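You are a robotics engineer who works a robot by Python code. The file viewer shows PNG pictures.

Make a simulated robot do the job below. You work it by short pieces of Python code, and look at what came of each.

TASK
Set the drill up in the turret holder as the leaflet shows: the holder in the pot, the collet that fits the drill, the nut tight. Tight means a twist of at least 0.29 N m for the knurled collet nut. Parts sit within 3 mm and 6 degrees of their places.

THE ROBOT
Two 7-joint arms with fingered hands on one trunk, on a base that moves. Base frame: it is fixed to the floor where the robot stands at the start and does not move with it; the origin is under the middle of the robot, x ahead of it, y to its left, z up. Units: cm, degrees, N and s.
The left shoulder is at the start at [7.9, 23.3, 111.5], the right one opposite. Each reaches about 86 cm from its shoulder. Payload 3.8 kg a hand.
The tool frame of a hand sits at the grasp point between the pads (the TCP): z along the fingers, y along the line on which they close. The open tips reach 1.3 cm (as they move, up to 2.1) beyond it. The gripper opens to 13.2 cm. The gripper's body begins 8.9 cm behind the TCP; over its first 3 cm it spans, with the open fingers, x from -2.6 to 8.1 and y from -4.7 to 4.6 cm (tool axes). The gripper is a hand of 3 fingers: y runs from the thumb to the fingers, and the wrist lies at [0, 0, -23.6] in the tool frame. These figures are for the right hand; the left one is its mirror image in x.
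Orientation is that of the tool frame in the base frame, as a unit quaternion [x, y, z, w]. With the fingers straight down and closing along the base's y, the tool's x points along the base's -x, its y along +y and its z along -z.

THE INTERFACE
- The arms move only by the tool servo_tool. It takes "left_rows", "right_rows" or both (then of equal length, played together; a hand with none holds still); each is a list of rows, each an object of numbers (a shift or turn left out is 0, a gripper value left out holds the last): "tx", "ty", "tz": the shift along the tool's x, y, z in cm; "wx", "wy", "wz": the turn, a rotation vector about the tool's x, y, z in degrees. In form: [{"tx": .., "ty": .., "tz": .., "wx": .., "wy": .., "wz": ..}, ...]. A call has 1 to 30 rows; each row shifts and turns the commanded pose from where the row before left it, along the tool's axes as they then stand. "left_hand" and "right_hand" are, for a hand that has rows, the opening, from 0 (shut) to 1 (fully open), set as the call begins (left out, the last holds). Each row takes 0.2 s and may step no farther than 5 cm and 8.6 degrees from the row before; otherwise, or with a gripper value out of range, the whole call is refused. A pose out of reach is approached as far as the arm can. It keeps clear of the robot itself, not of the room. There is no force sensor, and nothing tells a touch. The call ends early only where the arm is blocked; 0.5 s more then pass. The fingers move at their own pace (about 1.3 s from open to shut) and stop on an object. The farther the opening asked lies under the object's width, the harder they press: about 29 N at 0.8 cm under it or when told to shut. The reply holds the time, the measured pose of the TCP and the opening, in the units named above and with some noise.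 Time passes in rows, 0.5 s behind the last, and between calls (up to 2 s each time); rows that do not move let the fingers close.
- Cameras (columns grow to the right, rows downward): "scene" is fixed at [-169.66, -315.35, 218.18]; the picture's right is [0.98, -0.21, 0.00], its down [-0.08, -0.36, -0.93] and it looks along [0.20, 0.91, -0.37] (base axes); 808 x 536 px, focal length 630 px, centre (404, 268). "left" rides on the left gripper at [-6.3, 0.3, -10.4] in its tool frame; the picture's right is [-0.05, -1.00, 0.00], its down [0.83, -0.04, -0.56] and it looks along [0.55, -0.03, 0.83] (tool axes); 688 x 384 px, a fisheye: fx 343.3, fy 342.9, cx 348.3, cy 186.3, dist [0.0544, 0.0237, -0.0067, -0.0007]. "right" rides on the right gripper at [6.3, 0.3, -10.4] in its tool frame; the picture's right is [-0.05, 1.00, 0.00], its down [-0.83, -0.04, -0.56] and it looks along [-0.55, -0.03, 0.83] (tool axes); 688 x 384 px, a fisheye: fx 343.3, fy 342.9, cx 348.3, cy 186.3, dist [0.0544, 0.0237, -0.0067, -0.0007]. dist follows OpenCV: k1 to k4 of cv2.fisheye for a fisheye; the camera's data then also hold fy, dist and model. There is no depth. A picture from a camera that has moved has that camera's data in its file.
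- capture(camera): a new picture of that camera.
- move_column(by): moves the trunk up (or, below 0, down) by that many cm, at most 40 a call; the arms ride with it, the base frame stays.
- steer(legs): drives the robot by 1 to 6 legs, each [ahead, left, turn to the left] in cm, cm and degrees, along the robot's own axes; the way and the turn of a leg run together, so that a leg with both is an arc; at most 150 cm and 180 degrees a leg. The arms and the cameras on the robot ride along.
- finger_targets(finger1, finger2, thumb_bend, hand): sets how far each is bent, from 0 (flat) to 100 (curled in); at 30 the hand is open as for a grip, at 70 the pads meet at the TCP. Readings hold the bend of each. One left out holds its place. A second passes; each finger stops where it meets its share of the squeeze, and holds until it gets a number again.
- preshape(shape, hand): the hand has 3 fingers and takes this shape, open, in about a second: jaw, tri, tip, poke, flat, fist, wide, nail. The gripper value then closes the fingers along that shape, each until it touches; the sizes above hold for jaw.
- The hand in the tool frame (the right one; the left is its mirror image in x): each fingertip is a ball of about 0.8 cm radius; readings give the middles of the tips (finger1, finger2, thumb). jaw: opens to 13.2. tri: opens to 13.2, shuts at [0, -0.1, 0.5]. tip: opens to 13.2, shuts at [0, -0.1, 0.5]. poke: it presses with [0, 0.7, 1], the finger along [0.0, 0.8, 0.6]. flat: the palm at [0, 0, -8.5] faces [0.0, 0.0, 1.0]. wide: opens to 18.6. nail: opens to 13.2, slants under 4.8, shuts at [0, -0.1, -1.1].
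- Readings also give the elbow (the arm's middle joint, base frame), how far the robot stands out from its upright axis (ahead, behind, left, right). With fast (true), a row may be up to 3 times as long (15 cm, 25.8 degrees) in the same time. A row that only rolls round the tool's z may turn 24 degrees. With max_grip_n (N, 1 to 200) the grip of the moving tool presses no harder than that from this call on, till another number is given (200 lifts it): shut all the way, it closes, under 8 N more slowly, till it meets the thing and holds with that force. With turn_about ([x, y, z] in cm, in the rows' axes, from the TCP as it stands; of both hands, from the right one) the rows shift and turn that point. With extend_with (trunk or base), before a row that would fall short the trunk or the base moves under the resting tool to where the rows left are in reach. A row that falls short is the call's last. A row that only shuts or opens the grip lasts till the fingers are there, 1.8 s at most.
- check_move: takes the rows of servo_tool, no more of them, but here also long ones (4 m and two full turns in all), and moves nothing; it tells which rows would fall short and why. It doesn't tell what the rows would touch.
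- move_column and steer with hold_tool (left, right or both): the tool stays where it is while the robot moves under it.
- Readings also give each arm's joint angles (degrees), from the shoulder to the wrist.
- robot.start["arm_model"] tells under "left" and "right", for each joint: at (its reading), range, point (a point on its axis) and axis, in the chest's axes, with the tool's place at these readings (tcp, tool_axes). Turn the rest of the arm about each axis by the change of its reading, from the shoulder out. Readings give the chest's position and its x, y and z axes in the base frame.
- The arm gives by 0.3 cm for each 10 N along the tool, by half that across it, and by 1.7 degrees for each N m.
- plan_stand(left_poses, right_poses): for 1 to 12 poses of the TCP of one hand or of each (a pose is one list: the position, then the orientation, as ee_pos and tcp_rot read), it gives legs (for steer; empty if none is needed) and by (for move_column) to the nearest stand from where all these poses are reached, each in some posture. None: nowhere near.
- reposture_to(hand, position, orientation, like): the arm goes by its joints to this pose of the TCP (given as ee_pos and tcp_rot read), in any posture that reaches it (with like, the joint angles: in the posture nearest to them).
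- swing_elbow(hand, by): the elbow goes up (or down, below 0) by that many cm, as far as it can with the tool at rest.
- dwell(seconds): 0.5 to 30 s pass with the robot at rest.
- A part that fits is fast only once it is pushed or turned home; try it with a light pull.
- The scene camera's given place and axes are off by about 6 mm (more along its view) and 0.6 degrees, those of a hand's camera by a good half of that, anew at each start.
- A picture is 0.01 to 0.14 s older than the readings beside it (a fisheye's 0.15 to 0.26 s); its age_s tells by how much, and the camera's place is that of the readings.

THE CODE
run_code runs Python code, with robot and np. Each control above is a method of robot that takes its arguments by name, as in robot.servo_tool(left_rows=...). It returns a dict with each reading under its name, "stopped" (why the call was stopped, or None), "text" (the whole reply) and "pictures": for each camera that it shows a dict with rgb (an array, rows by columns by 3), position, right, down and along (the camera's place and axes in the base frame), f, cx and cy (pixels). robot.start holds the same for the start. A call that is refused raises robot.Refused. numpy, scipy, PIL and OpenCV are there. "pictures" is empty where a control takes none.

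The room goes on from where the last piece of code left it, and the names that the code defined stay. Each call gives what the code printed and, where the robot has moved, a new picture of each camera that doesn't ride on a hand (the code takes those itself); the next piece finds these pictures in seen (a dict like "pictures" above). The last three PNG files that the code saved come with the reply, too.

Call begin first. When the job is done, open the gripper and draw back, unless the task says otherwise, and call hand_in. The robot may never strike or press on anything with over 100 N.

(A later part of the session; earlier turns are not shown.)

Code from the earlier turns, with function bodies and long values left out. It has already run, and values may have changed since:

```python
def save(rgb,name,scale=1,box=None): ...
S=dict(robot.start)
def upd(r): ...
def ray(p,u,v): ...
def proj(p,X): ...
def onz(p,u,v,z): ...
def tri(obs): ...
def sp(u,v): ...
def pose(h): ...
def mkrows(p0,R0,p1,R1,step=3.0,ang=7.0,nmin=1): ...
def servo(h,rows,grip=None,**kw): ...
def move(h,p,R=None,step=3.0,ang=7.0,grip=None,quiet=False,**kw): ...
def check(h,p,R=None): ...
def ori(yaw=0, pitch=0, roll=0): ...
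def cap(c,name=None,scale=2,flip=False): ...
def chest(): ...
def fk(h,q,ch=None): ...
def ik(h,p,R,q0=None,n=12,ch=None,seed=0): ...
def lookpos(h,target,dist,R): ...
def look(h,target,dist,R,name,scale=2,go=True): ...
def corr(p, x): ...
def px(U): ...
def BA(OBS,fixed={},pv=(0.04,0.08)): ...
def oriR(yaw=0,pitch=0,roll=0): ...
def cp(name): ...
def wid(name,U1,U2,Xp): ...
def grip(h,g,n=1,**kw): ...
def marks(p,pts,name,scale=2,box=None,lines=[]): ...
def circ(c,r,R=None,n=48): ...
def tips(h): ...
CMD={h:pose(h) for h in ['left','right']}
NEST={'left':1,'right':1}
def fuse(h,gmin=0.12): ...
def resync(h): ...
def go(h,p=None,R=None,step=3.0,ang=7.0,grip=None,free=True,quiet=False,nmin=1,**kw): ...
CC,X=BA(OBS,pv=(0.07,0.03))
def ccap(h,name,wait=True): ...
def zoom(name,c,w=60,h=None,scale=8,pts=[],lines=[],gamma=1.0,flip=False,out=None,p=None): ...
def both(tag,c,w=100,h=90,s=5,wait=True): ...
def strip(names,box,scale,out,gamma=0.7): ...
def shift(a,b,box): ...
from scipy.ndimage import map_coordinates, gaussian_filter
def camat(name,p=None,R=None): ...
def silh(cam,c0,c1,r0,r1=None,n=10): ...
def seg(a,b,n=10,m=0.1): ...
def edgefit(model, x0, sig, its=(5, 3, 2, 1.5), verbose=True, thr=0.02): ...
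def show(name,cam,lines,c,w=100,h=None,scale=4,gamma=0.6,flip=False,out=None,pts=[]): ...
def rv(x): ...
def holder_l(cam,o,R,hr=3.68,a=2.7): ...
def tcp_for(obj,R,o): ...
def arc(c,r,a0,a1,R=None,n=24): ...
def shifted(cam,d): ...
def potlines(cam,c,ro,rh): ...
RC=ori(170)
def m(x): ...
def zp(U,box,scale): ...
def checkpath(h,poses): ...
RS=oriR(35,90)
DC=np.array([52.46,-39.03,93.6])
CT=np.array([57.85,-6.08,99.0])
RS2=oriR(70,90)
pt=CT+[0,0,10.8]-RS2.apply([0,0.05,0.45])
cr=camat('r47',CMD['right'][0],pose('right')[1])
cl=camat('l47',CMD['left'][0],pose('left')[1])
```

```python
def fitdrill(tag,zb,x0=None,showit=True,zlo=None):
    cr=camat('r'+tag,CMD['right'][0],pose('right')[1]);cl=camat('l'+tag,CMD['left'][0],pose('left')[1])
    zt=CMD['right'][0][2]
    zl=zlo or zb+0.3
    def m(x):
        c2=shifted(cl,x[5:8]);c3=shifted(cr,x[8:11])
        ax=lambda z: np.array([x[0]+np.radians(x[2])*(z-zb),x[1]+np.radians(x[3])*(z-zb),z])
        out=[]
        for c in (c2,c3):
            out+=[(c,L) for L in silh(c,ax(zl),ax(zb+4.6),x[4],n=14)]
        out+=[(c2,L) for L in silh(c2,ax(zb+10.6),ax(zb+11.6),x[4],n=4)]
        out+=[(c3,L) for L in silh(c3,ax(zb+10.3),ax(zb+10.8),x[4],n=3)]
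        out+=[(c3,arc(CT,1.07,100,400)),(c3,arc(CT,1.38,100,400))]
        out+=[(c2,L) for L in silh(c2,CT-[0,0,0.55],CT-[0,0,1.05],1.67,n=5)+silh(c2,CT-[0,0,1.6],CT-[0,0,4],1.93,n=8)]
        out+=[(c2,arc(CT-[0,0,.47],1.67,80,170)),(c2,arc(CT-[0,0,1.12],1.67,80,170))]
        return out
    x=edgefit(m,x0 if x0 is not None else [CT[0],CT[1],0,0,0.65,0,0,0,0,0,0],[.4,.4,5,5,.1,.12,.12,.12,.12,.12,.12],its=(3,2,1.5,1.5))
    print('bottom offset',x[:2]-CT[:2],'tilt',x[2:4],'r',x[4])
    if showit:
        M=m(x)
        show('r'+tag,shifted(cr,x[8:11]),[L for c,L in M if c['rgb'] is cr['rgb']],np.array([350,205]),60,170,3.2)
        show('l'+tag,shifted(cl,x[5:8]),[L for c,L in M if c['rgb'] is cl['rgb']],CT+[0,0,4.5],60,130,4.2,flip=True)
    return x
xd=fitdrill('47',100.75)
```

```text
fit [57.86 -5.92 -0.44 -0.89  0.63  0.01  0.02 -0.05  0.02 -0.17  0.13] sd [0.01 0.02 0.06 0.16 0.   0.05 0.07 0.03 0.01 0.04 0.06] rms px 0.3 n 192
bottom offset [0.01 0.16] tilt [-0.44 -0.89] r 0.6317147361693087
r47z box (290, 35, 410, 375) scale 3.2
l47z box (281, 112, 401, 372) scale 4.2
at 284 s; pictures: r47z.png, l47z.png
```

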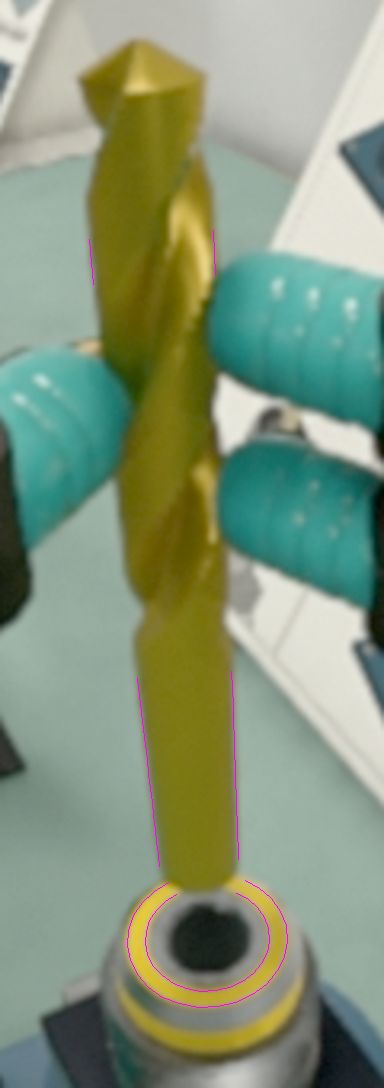

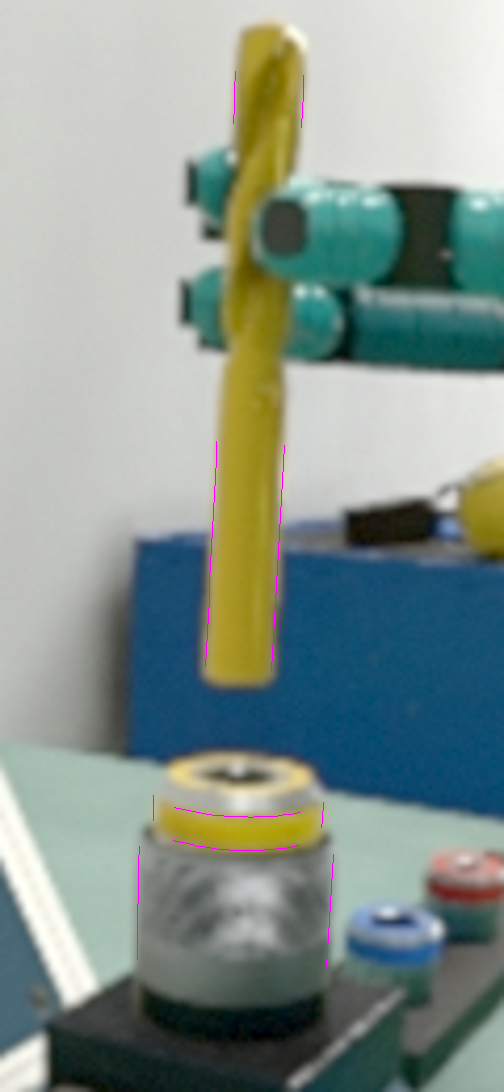

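```python
go('right',CMD['right'][0]+[0.055,-0.03,-1.25],rv([-0.89,0.44,0])*CMD['right'][1],step=0.3,free=False)
print(S['right_joint angles'])
ccap('right','r48');ccap('left','l48',False)
xd=fitdrill('48',99.5,[CT[0],CT[1],0,0,0.63,*xd[5:]])
show('l48',cp('l48'),[],CT,40,35,12,flip=True,out='l48b')
```

```text
right at [ 57.59  -6.32 107.96] err [-0.11  0.2   0.02] rot [ 0.12 -0.3   0.18] gap 0.88
[-46.1, 145.8, 52.4, 95.6, -115.2, -43.2, -49.0]
fit [57.92 -5.87 -0.19 -0.39  0.64  0.01 -0.01 -0.02  0.03 -0.11  0.17] sd [0.01 0.02 0.07 0.16 0.   0.05 0.08 0.03 0.01 0.03 0.05] rms px 0.29 n 190
bottom offset [0.07 0.21] tilt [-0.19 -0.39] r 0.6422017144054092
r48z box (290, 35, 410, 375) scale 3.2
l48z box (281, 112, 401, 372) scale 4.2
l48b box (304, 152, 384, 222) scale 12
at 286 s; pictures: scene, r48z.png, l48z.png, l48b.png
```

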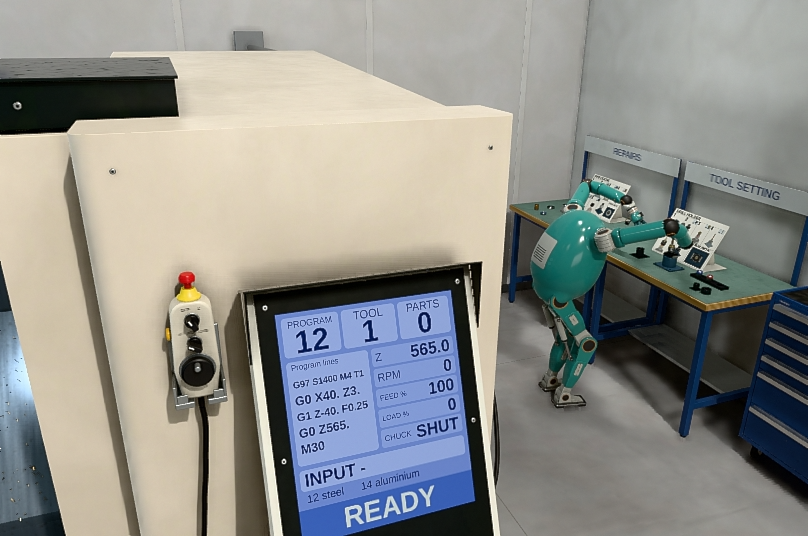

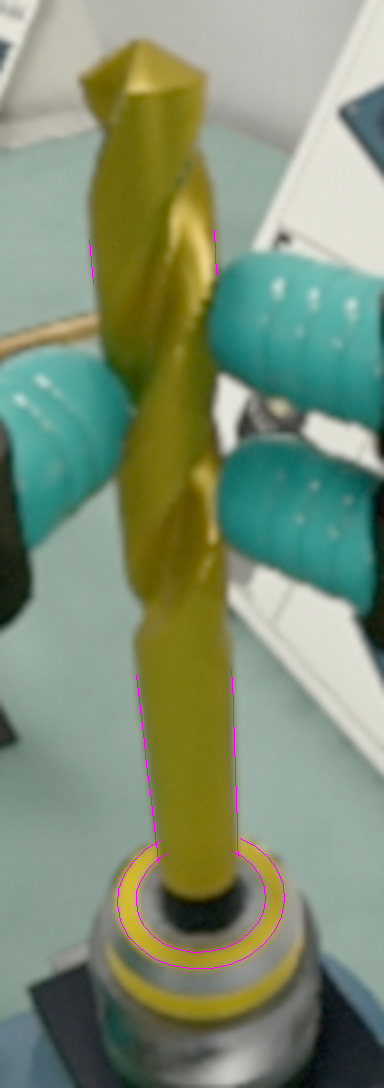

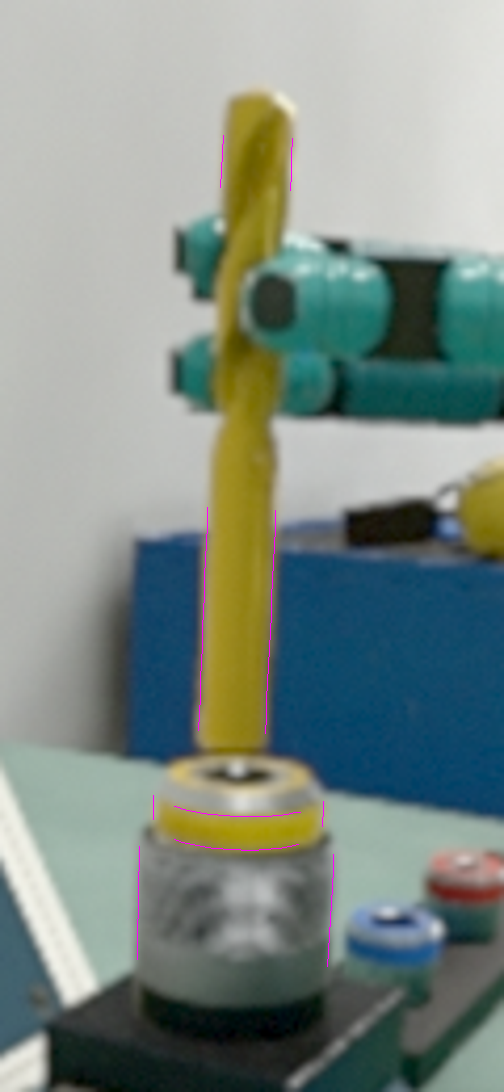

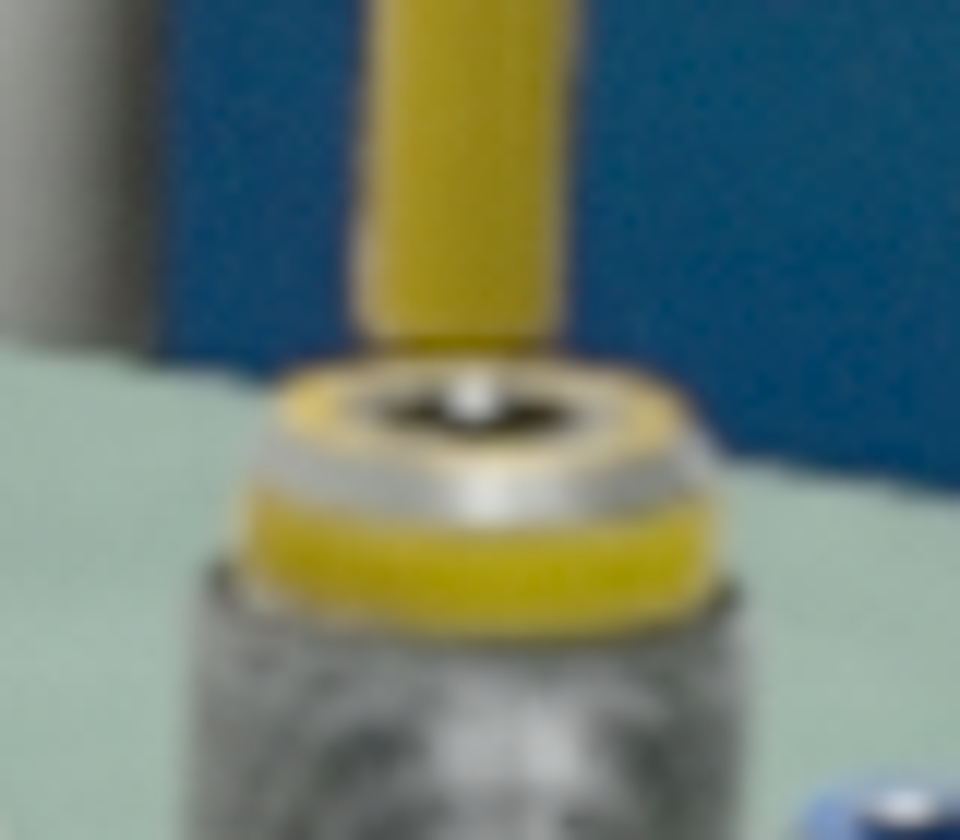

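```python
go('right',CMD['right'][0]+[0,0,1.2],step=0.4,free=False)
r=upd(robot.swing_elbow(hand='right',by=-9));print(r['text'].split('\n')[0],r['stopped'],S['right_joint angles'],S['right_elbow'],S['right_ee_pos'],CMD['right'][0])
go('right',CMD['right'][0]+[-0.05,-0.17,-1.1],step=0.3,free=False)
print(S['right_joint angles'])
ccap('right','r49');ccap('left','l49',False)
xd=fitdrill('49',99.6,[CT[0],CT[1],0,0,0.63,*xd[5:]])
show('l49',cp('l49'),[],CT,40,35,12,flip=True,out='l49b')
```

```text
right at [ 57.84  -6.4  109.25] err [0.14 0.12 0.11] rot [-0.2  -0.12  0.4 ] gap 0.88
time_s: 289.0 None [-65.7, 139.8, 83.2, 95.6, -141.4, -31.1, -31.2] [26.69, -45.9, 117.48] [57.74, -6.46, 108.84] [ 57.7   -6.52 109.14]
right at [ 57.68  -6.66 107.85] err [ 0.03  0.03 -0.19] rot [-0.36 -0.04  0.24] gap 0.87
[-63.5, 140.6, 77.8, 95.4, -135.8, -33.2, -36.6]
fit [57.8  -6.26  0.57  0.63  0.64  0.07 -0.05 -0.07  0.07 -0.19  0.27] sd [0.01 0.02 0.08 0.18 0.   0.06 0.08 0.03 0.01 0.04 0.06] rms px 0.34 n 190
bottom offset [-0.05 -0.18] tilt [0.57 0.63] r 0.6383449074571115
r49z box (290, 35, 410, 375) scale 3.2
l49z box (281, 112, 401, 372) scale 4.2
l49b box (304, 152, 384, 222) scale 12
at 291 s; pictures: scene, r49z.png, l49z.png, l49b.png
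```

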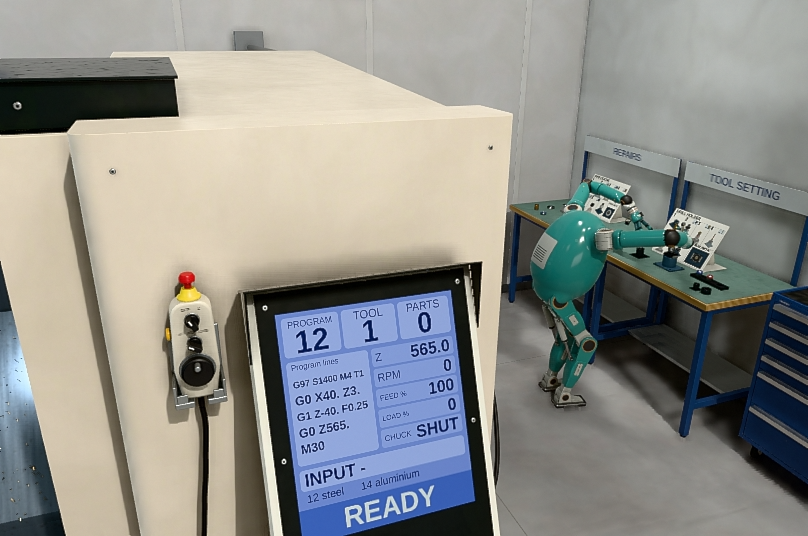

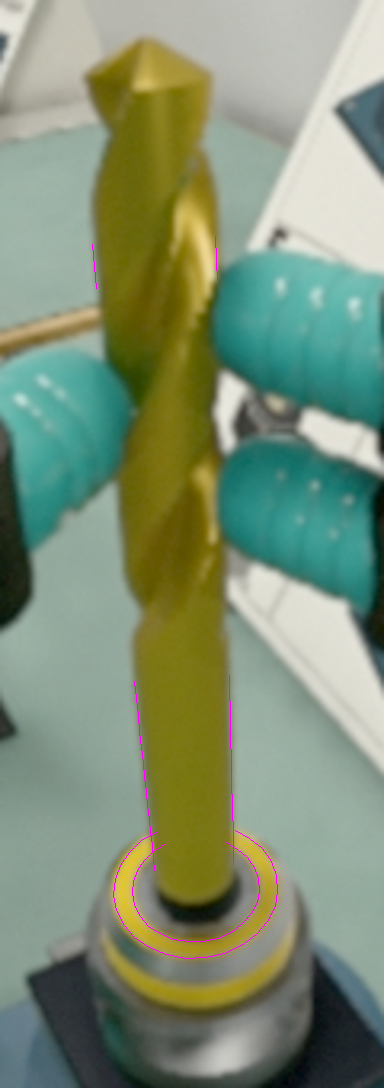

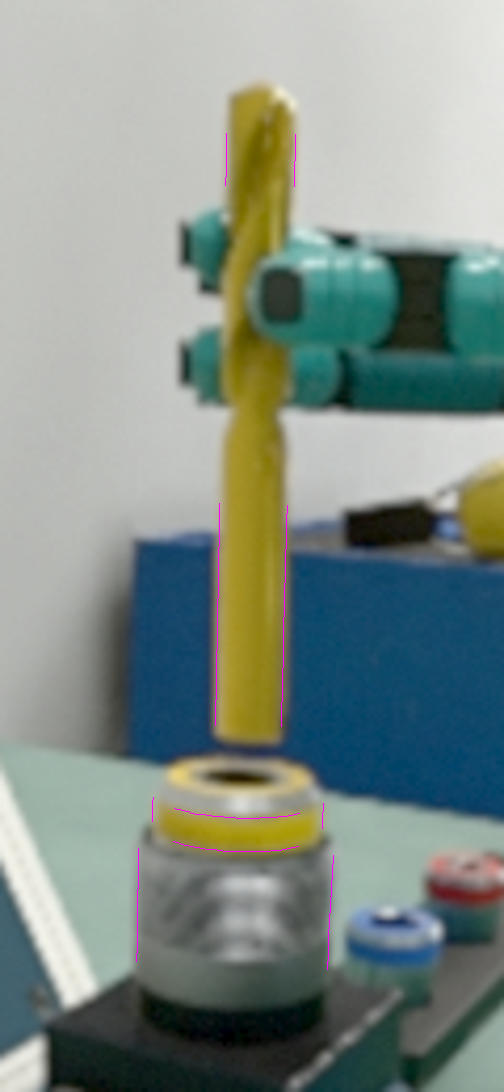

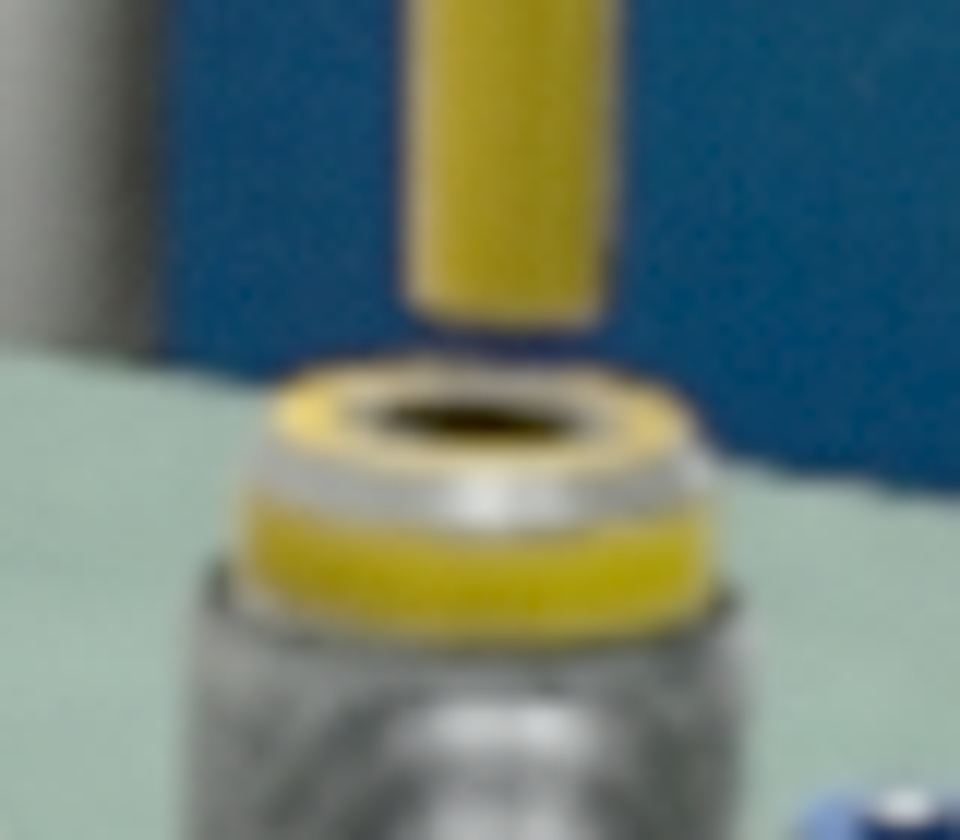

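```python
go('right',CMD['right'][0]+[-0.02,0.09,-0.2],rv([0.55,-0.5,0])*CMD['right'][1],step=0.1,free=False)
print(S['right_joint angles'])
ccap('right','r50');ccap('left','l50',False)
xd=fitdrill('50',99.4,[CT[0],CT[1],0,0,0.63,*xd[5:]],showit=False)
show('r50',cp('r50'),[],np.array([351,310]),40,35,12,out='r50b')
show('l50',cp('l50'),[],CT,40,35,12,flip=True,out='l50b')
```

```text
right at [ 57.46  -6.59 107.92] err [-0.17  0.01  0.08] rot [-0.13 -0.08  0.29] gap 0.87
[-60.2, 141.1, 73.0, 95.8, -130.3, -35.2, -41.0]
fit [57.75 -6.11  0.22  0.28  0.64  0.07 -0.03 -0.08 -0.02 -0.19  0.32] sd [0.01 0.02 0.07 0.17 0.   0.05 0.07 0.03 0.01 0.03 0.05] rms px 0.31 n 189
bottom offset [-0.1  -0.03] tilt [0.22 0.28] r 0.636450564541492
r50b box (311, 275, 391, 345) scale 12
l50b box (304, 152, 384, 222) scale 12
at 293 s; pictures: scene, r50b.png, l50b.png
```

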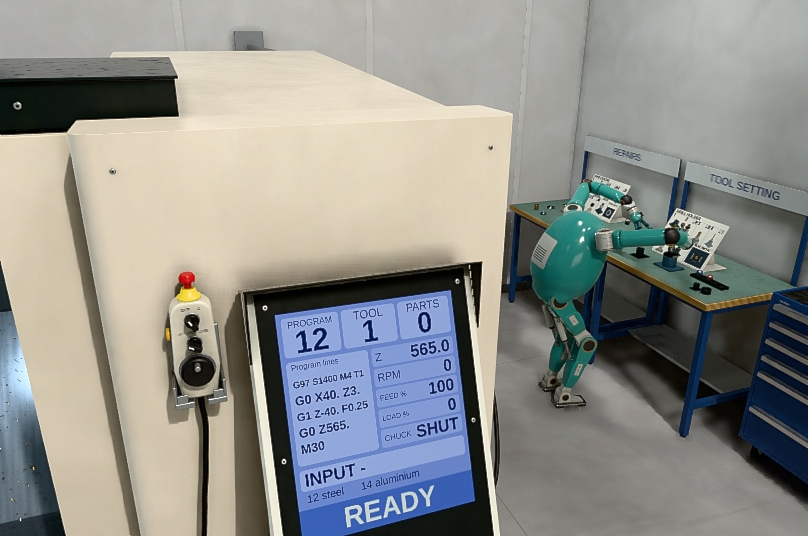

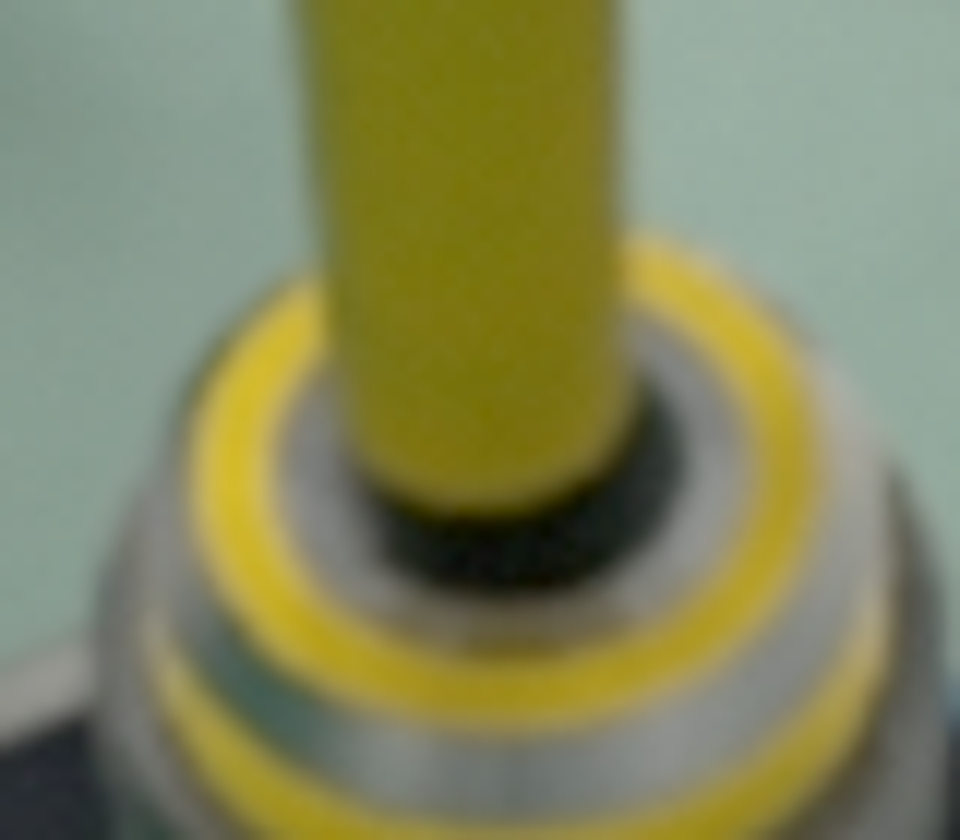

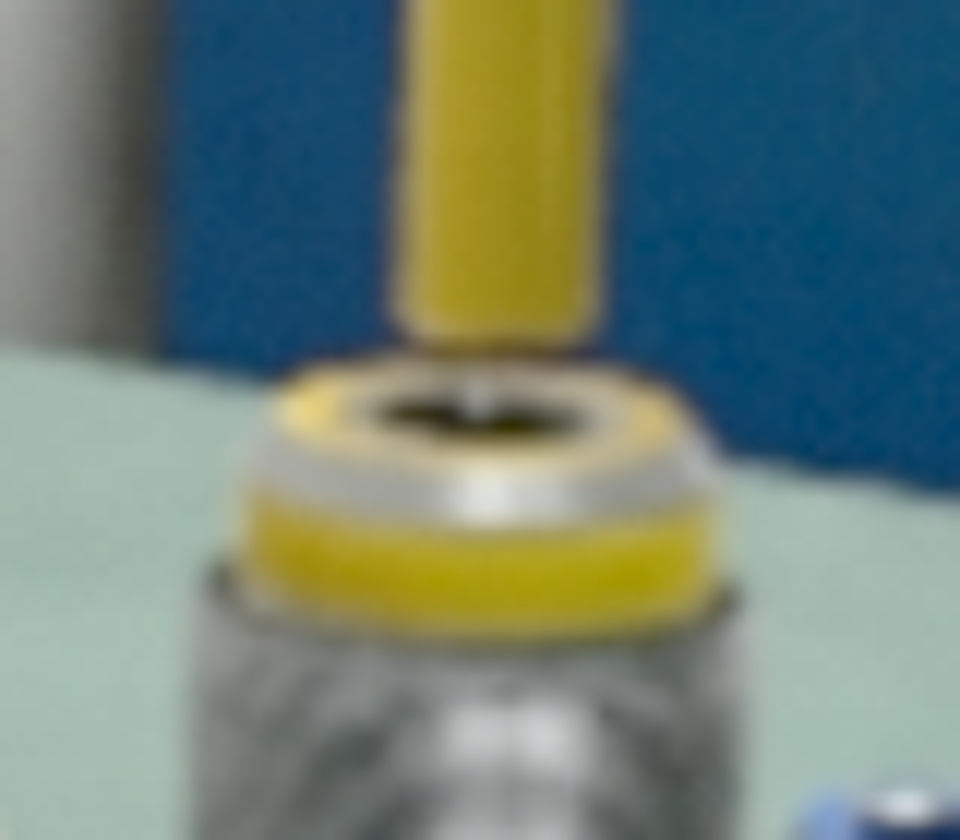

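```python
go('right',CMD['right'][0]+[0.1,0.03,0],free=False)
zs=CMD['right'][0][2]
for i,dz in enumerate([0.5,0.4,0.6,0.7,0.7,0.7,0.5]):
    go('right',CMD['right'][0]+[0,0,-dz],step=0.2,free=False)
    ccap('right','r51_%d'%i);ccap('left','l51_%d'%i,False);s=shift('r50','r51_%d'%i,(318,40,352,100));print(round(zs-CMD['right'][0][2],2),s,S['right_joint angles'][:2])
    if np.linalg.norm(s[0])>6 or S['right_ee_pos'][2]-CMD['right'][0][2]>0.35: break
show('r51_%d'%i,cp('r51_%d'%i),[],np.array([350,190]),90,170,3)
show('l51_%d'%i,cp('l51_%d'%i),[],CT+[0,0,3],70,100,5,flip=True)
```

```text
right at [ 57.68  -6.59 107.74] err [-0.05 -0.02 -0.1 ] rot [-0.22  0.05  0.29] gap 0.87
right at [ 57.78  -6.48 107.31] err [ 0.05  0.09 -0.03] rot [-0.18 -0.02  0.24] gap 0.87
0.5 (array([ 0.12, -0.16]), np.float32(0.99363667), np.float32(0.9896473)) [-58.7, 142.6]
right at [ 57.8   -6.5  106.96] err [0.07 0.07 0.02] rot [-0.06 -0.04  0.36] gap 0.87
0.9 (array([ 1.17, -0.19]), np.float32(0.96988726), np.float32(1.0031085)) [-58.6, 143.5]
right at [ 57.85  -6.53 106.35] err [0.12 0.04 0.01] rot [-0.18 -0.02  0.24] gap 0.87
1.5 (array([1.56, 0.58]), np.float32(0.9719488), np.float32(1.018094)) [-59.3, 143.5]
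right at [ 57.69  -6.51 105.65] err [-0.04  0.06  0.01] rot [-0.06 -0.04  0.36] gap 0.87
2.2 (array([0.49, 0.29]), np.float32(0.9666169), np.float32(1.0265673)) [-60.3, 143.9]
right at [ 57.73  -6.27 104.91] err [-0.    0.3  -0.03] rot [-0.13 -0.08  0.29] gap 0.87
2.9 (array([0.57, 0.08]), np.float32(0.98314613), np.float32(1.0222256)) [-57.4, 144.9]
right at [ 57.8   -6.39 104.24] err [0.07 0.18 0.  ] rot [-0.06 -0.04  0.36] gap 0.87
3.6 (array([ 0.62, -0.07]), np.float32(0.98360467), np.float32(1.0174135)) [-58.2, 145.2]
right at [ 57.67  -6.7  103.93] err [-0.06 -0.13  0.19] rot [-0.06 -0.04  0.36] gap 0.87
4.1 (array([0.53, 0.59]), np.float32(0.9818865), np.float32(1.0300308)) [-58.8, 145.3]
r51_6z box (260, 20, 440, 360) scale 3
l51_6z box (272, 123, 412, 323) scale 5
at 305 s; pictures: scene, r51_6z.png, l51_6z.png
```

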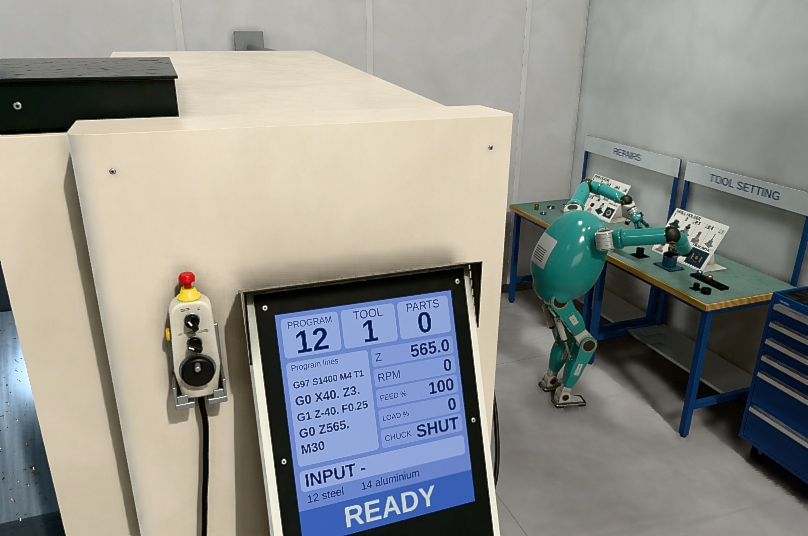

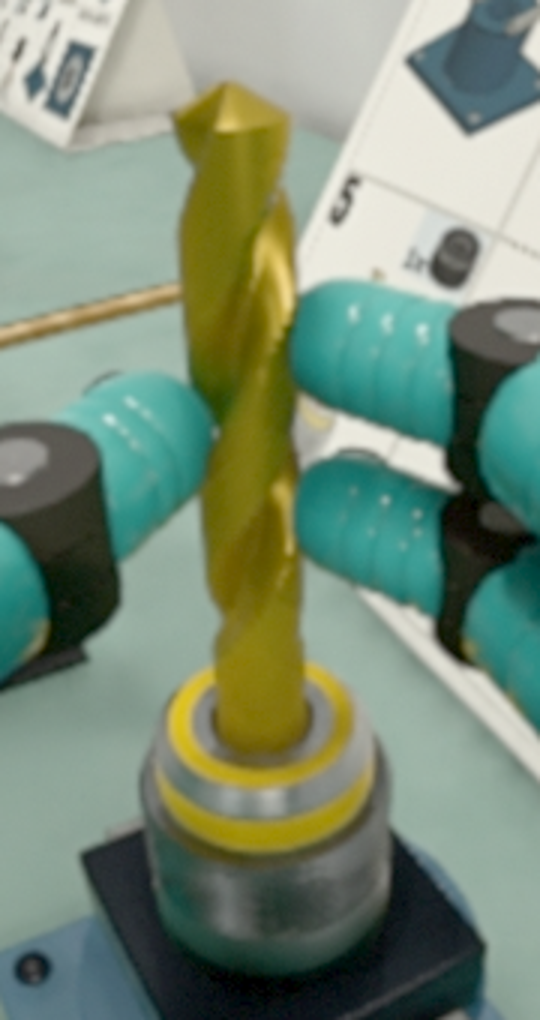

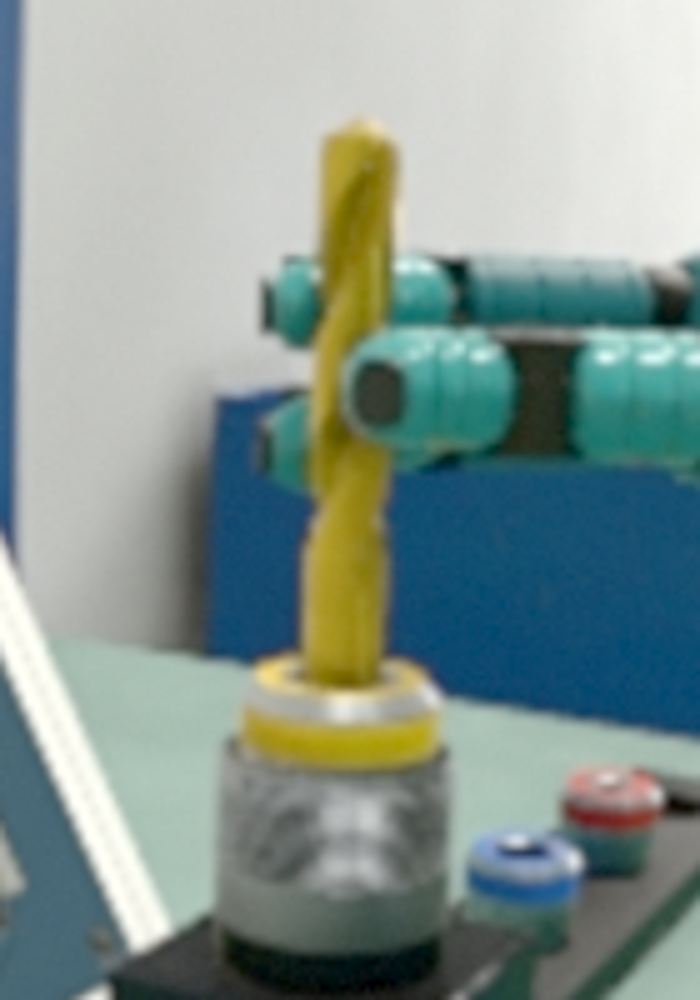

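```python
def tipz(name):
    c=camat(name,CMD['left'][0],pose('left')[1]);im=np.asarray(c['rgb']).astype(float)
    zs=np.arange(105,110,0.02);u=proj(c,np.c_[0*zs+CT[0],0*zs+CT[1],zs])
    yel=(im[...,0]+im[...,1])/2-im[...,2]
    v=np.mean([map_coordinates(yel,[u[:,1],u[:,0]+d],order=1) for d in (-4,-3,-2,-1,0,1,2,3,4)],0)
    th=(v[:20].mean()+v[-20:].mean())/2;return zs[np.where(v>th)[0].max()]
print([round(tipz('l51_%d'%k),2) for k in (4,5,6)])
prev=tipz('l51_6');still=0
for i in range(6):
    go('right',CMD['right'][0]+[0,0,-0.25],step=0.1,free=False)
    ccap('right','r52_%d'%i);ccap('left','l52_%d'%i,False);s=shift('r50','r52_%d'%i,(318,40,352,100));t=tipz('l52_%d'%i)
    print(round(zs-CMD['right'][0][2],2),s[0],'tip',round(t,2),S['right_joint angles'][:2])
    if prev-t<0.08: still+=1
    prev=t
    if still>=2 or np.linalg.norm(s[0])>8: break
show('r52_%d'%i,cp('r52_%d'%i),[],np.array([350,190]),90,170,3)
show('l52_%d'%i,cp('l52_%d'%i),[],CT+[0,0,3],70,100,5,flip=True)
```

```text
[np.float64(109.22), np.float64(108.42), np.float64(107.9)]
right at [ 57.74  -6.71 103.66] err [ 0.01 -0.14  0.17] rot [-0.06 -0.04  0.36] gap 0.87
4.35 [0.54 0.38] tip 107.74 [-59.1, 145.5]
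right at [ 57.69  -6.59 103.29] err [-0.04 -0.02  0.05] rot [-0.13 -0.08  0.29] gap 0.87
4.6 [0.41 0.33] tip 107.44 [-59.4, 145.7]
right at [ 57.79  -6.58 103.26] err [ 0.06 -0.01  0.27] rot [-0.02 -0.1   0.18] gap 0.87
4.85 [ 0.13 -1.29] tip 107.42 [-59.6, 145.9]
right at [ 57.67  -6.51 103.18] err [-0.06  0.06  0.44] rot [ 0.17 -0.37  0.18] gap 0.87
5.1 [-0.1 -1.9] tip 107.46 [-59.8, 145.9]
r52_3z box (260, 20, 440, 360) scale 3
l52_3z box (273, 123, 413, 323) scale 5
at 310 s; pictures: scene, r52_3z.png, l52_3z.png
```

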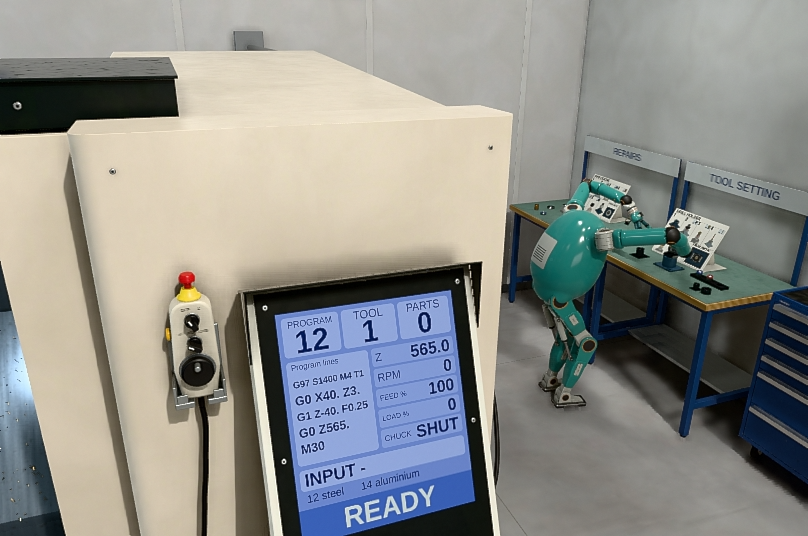

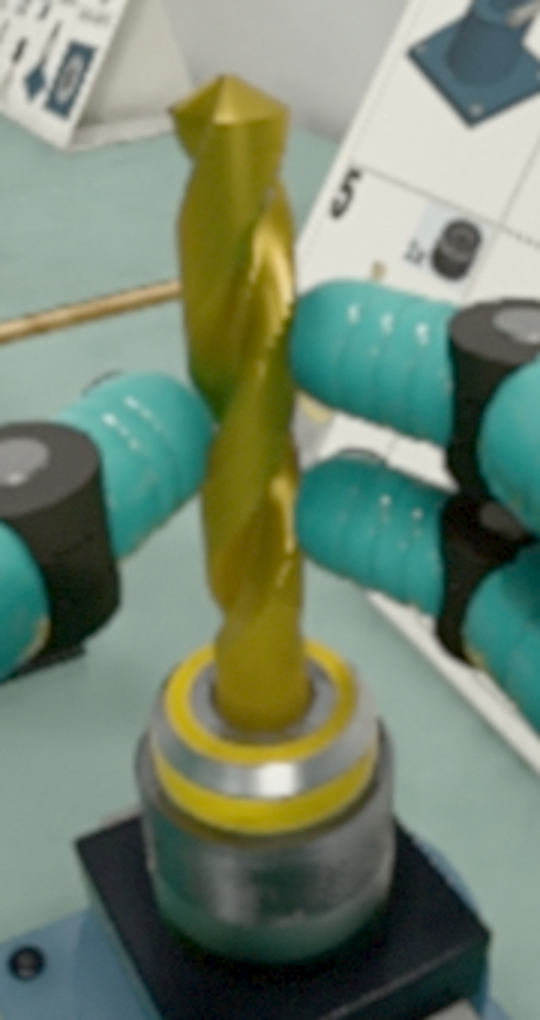

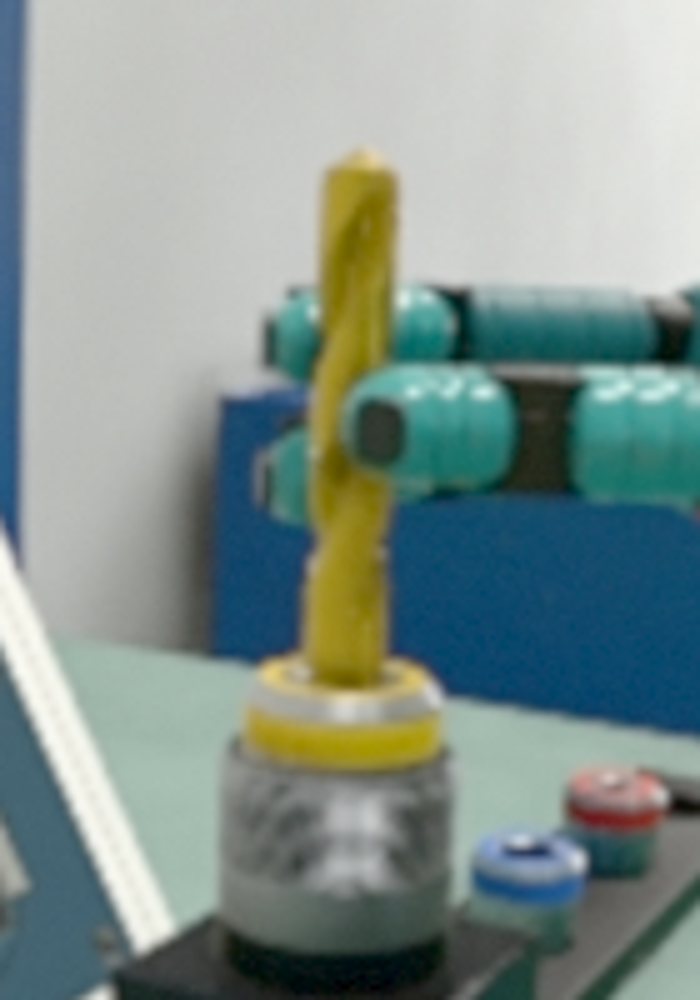

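```python
go('right',CMD['right'][0]+[0,0,0.42],step=0.15,free=False)
grip('right',0.4)
go('right',CMD['right'][0]-RS2.apply([0,0,4]),step=1)
ccap('right','r53');ccap('left','l53',False);print(tipz('l53'),S['right_joint angles'])
marks(cp('r53'),[],'r53')
show('l53',cp('l53'),[],CT+[0,0,1],70,110,4.5,flip=True)
```

```text
right at [ 57.66  -6.59 103.31] err [-0.07 -0.02  0.15] rot [-0.22  0.05  0.29] gap 0.87
right 0.4 gap 5.26 tips [[1.2, 3.43, 0.43], [-1.22, 3.39, 0.54], [0.04, -3.53, 0.42]] bend [54.0, 54.0, 54.0] pos [57.73, -6.74, 103.37]
right at [ 56.34 -10.44 103.44] err [-0.02 -0.12  0.28] rot [-0.13 -0.08  0.06] gap 5.29
107.43999999999951 [-58.4, 141.1, 58.5, 95.4, -122.6, -45.9, -51.0]
l53z box (273, 89, 413, 309) scale 4.5
at 314 s; pictures: scene, r53.png, l53z.png
```

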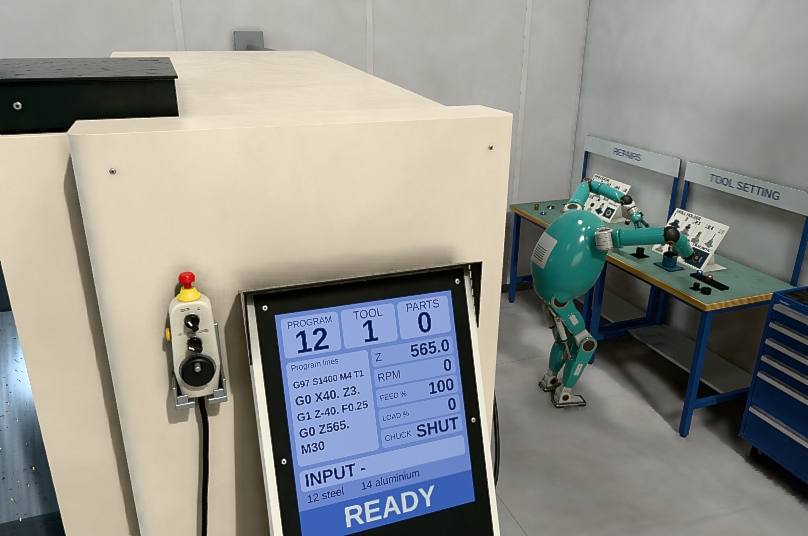

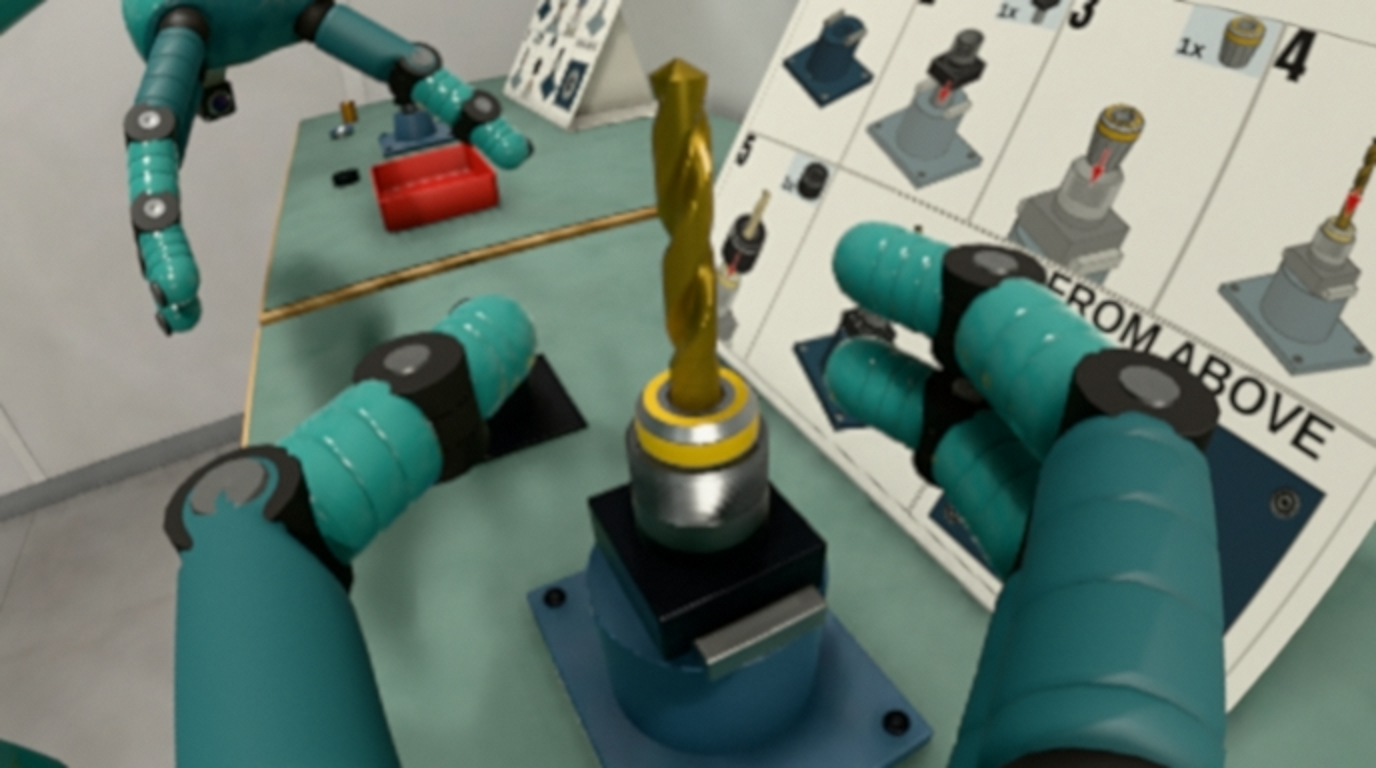

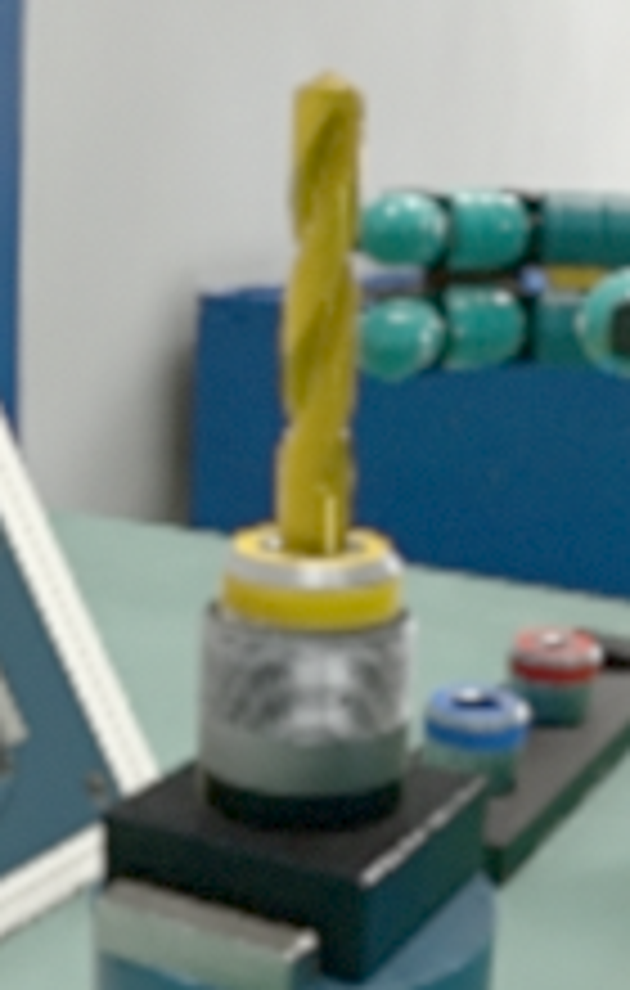

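```python
checkpath('right',[([53,-22,106],oriR(60,90)),([52,-37,110],oriR(35,90))])
go('right',[53,-22,106],oriR(60,90));go('right',[52,-37,110],oriR(35,90))
tp=np.array([53,-38,105.])
sol=ik('right',tp,RC,[125,85,-90,80,-70,95,-55],n=1);print(sol)
r=upd(robot.reposture_to(hand='right',position=list(tp),orientation=list(RC.as_quat()),like=[float(x) for x in sol[0][1]]))
print(r['stopped'],S['right_ee_pos'],S['right_joint angles'],S['right_elbow'])
CMD['right']=(tp,RC);NEST['right']=1;fuse('right')
```

```text
4 every row is in reach
right fingertips at the last pose, as now bent (base frame): [[54.4, -39.5, 111.3], [54.4, -39.5, 108.9], [50.3, -33.9, 110.1]]
right at [ 53.12 -22.02 105.95] err [ 0.12 -0.02 -0.05] rot [ 0.15 -0.1  -0.2 ] gap 5.29
right at [ 52.17 -36.98 110.16] err [0.17 0.02 0.16] rot [ 0.1  -0.05 -0.03] gap 5.29
[(np.float64(16.215728386670065), array([128.54,  85.23, -90.14,  83.12, -70.96,  98.78, -54.49]), array([ 25.39, -48.08, 123.13]))]
None [53.08, -37.95, 104.95] [130.4, 85.0, -92.7, 82.9, -70.2, 98.3, -54.8] [25.31, -47.93, 122.95]
at 324 s; pictures: scene
```

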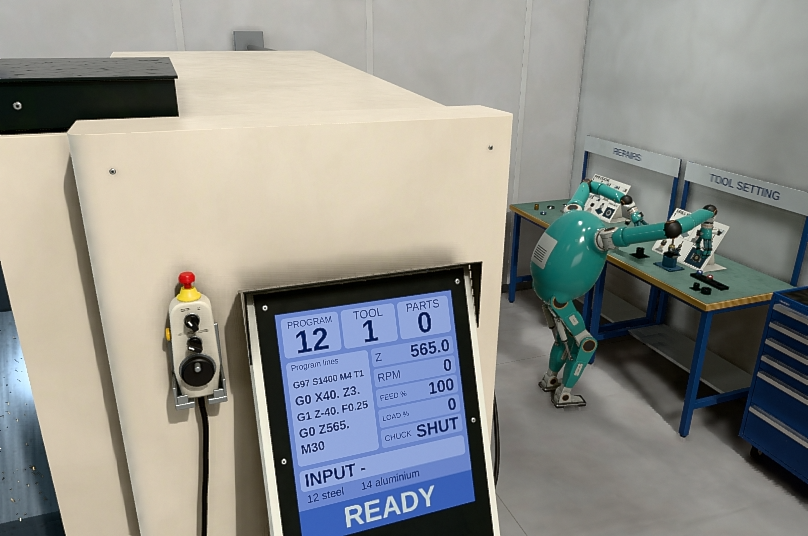

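```python
NT=X['N'].copy();RN=ori(105)
go('right',[*NT[:2],99],RN,grip=0.58)
for z in [96,94,92.5,91.5]: go('right',[*NT[:2],z],RN)
ccap('right','r54')
cr=camat('r54',CMD['right'][0],pose('right')[1])
show('r54',cr,[circ(NT,2.5),circ(NT,1.19),circ([*NT[:2],85],2.5)],np.array([345,140]),150,120,4,gamma=0.45)
show('r43',cp('r43'),[],np.array([455,290]),50,70,7,gamma=0.45)
```

```text
right at [ 53.94 -45.22  98.89] err [-0.2   0.02 -0.11] rot [0.16 0.02 0.11] gap 7.61
right at [ 54.13 -45.09  95.87] err [-0.01  0.15 -0.13] rot [0.07 0.09 0.27] gap 7.6
right at [ 54.04 -45.35  93.82] err [-0.1  -0.11 -0.18] rot [ 0.16  0.02 -0.21] gap 7.6
right at [ 54.28 -45.21  92.36] err [ 0.14  0.03 -0.14] rot [ 0.04 -0.32 -0.14] gap 7.6
right at [ 54.29 -45.19  91.43] err [ 0.15  0.05 -0.07] rot [ 0.04 -0.32 -0.14] gap 7.6
r54z box (195, 20, 495, 260) scale 4
r43z box (405, 220, 505, 360) scale 7
at 330 s; pictures: scene, r54z.png, r43z.png
```

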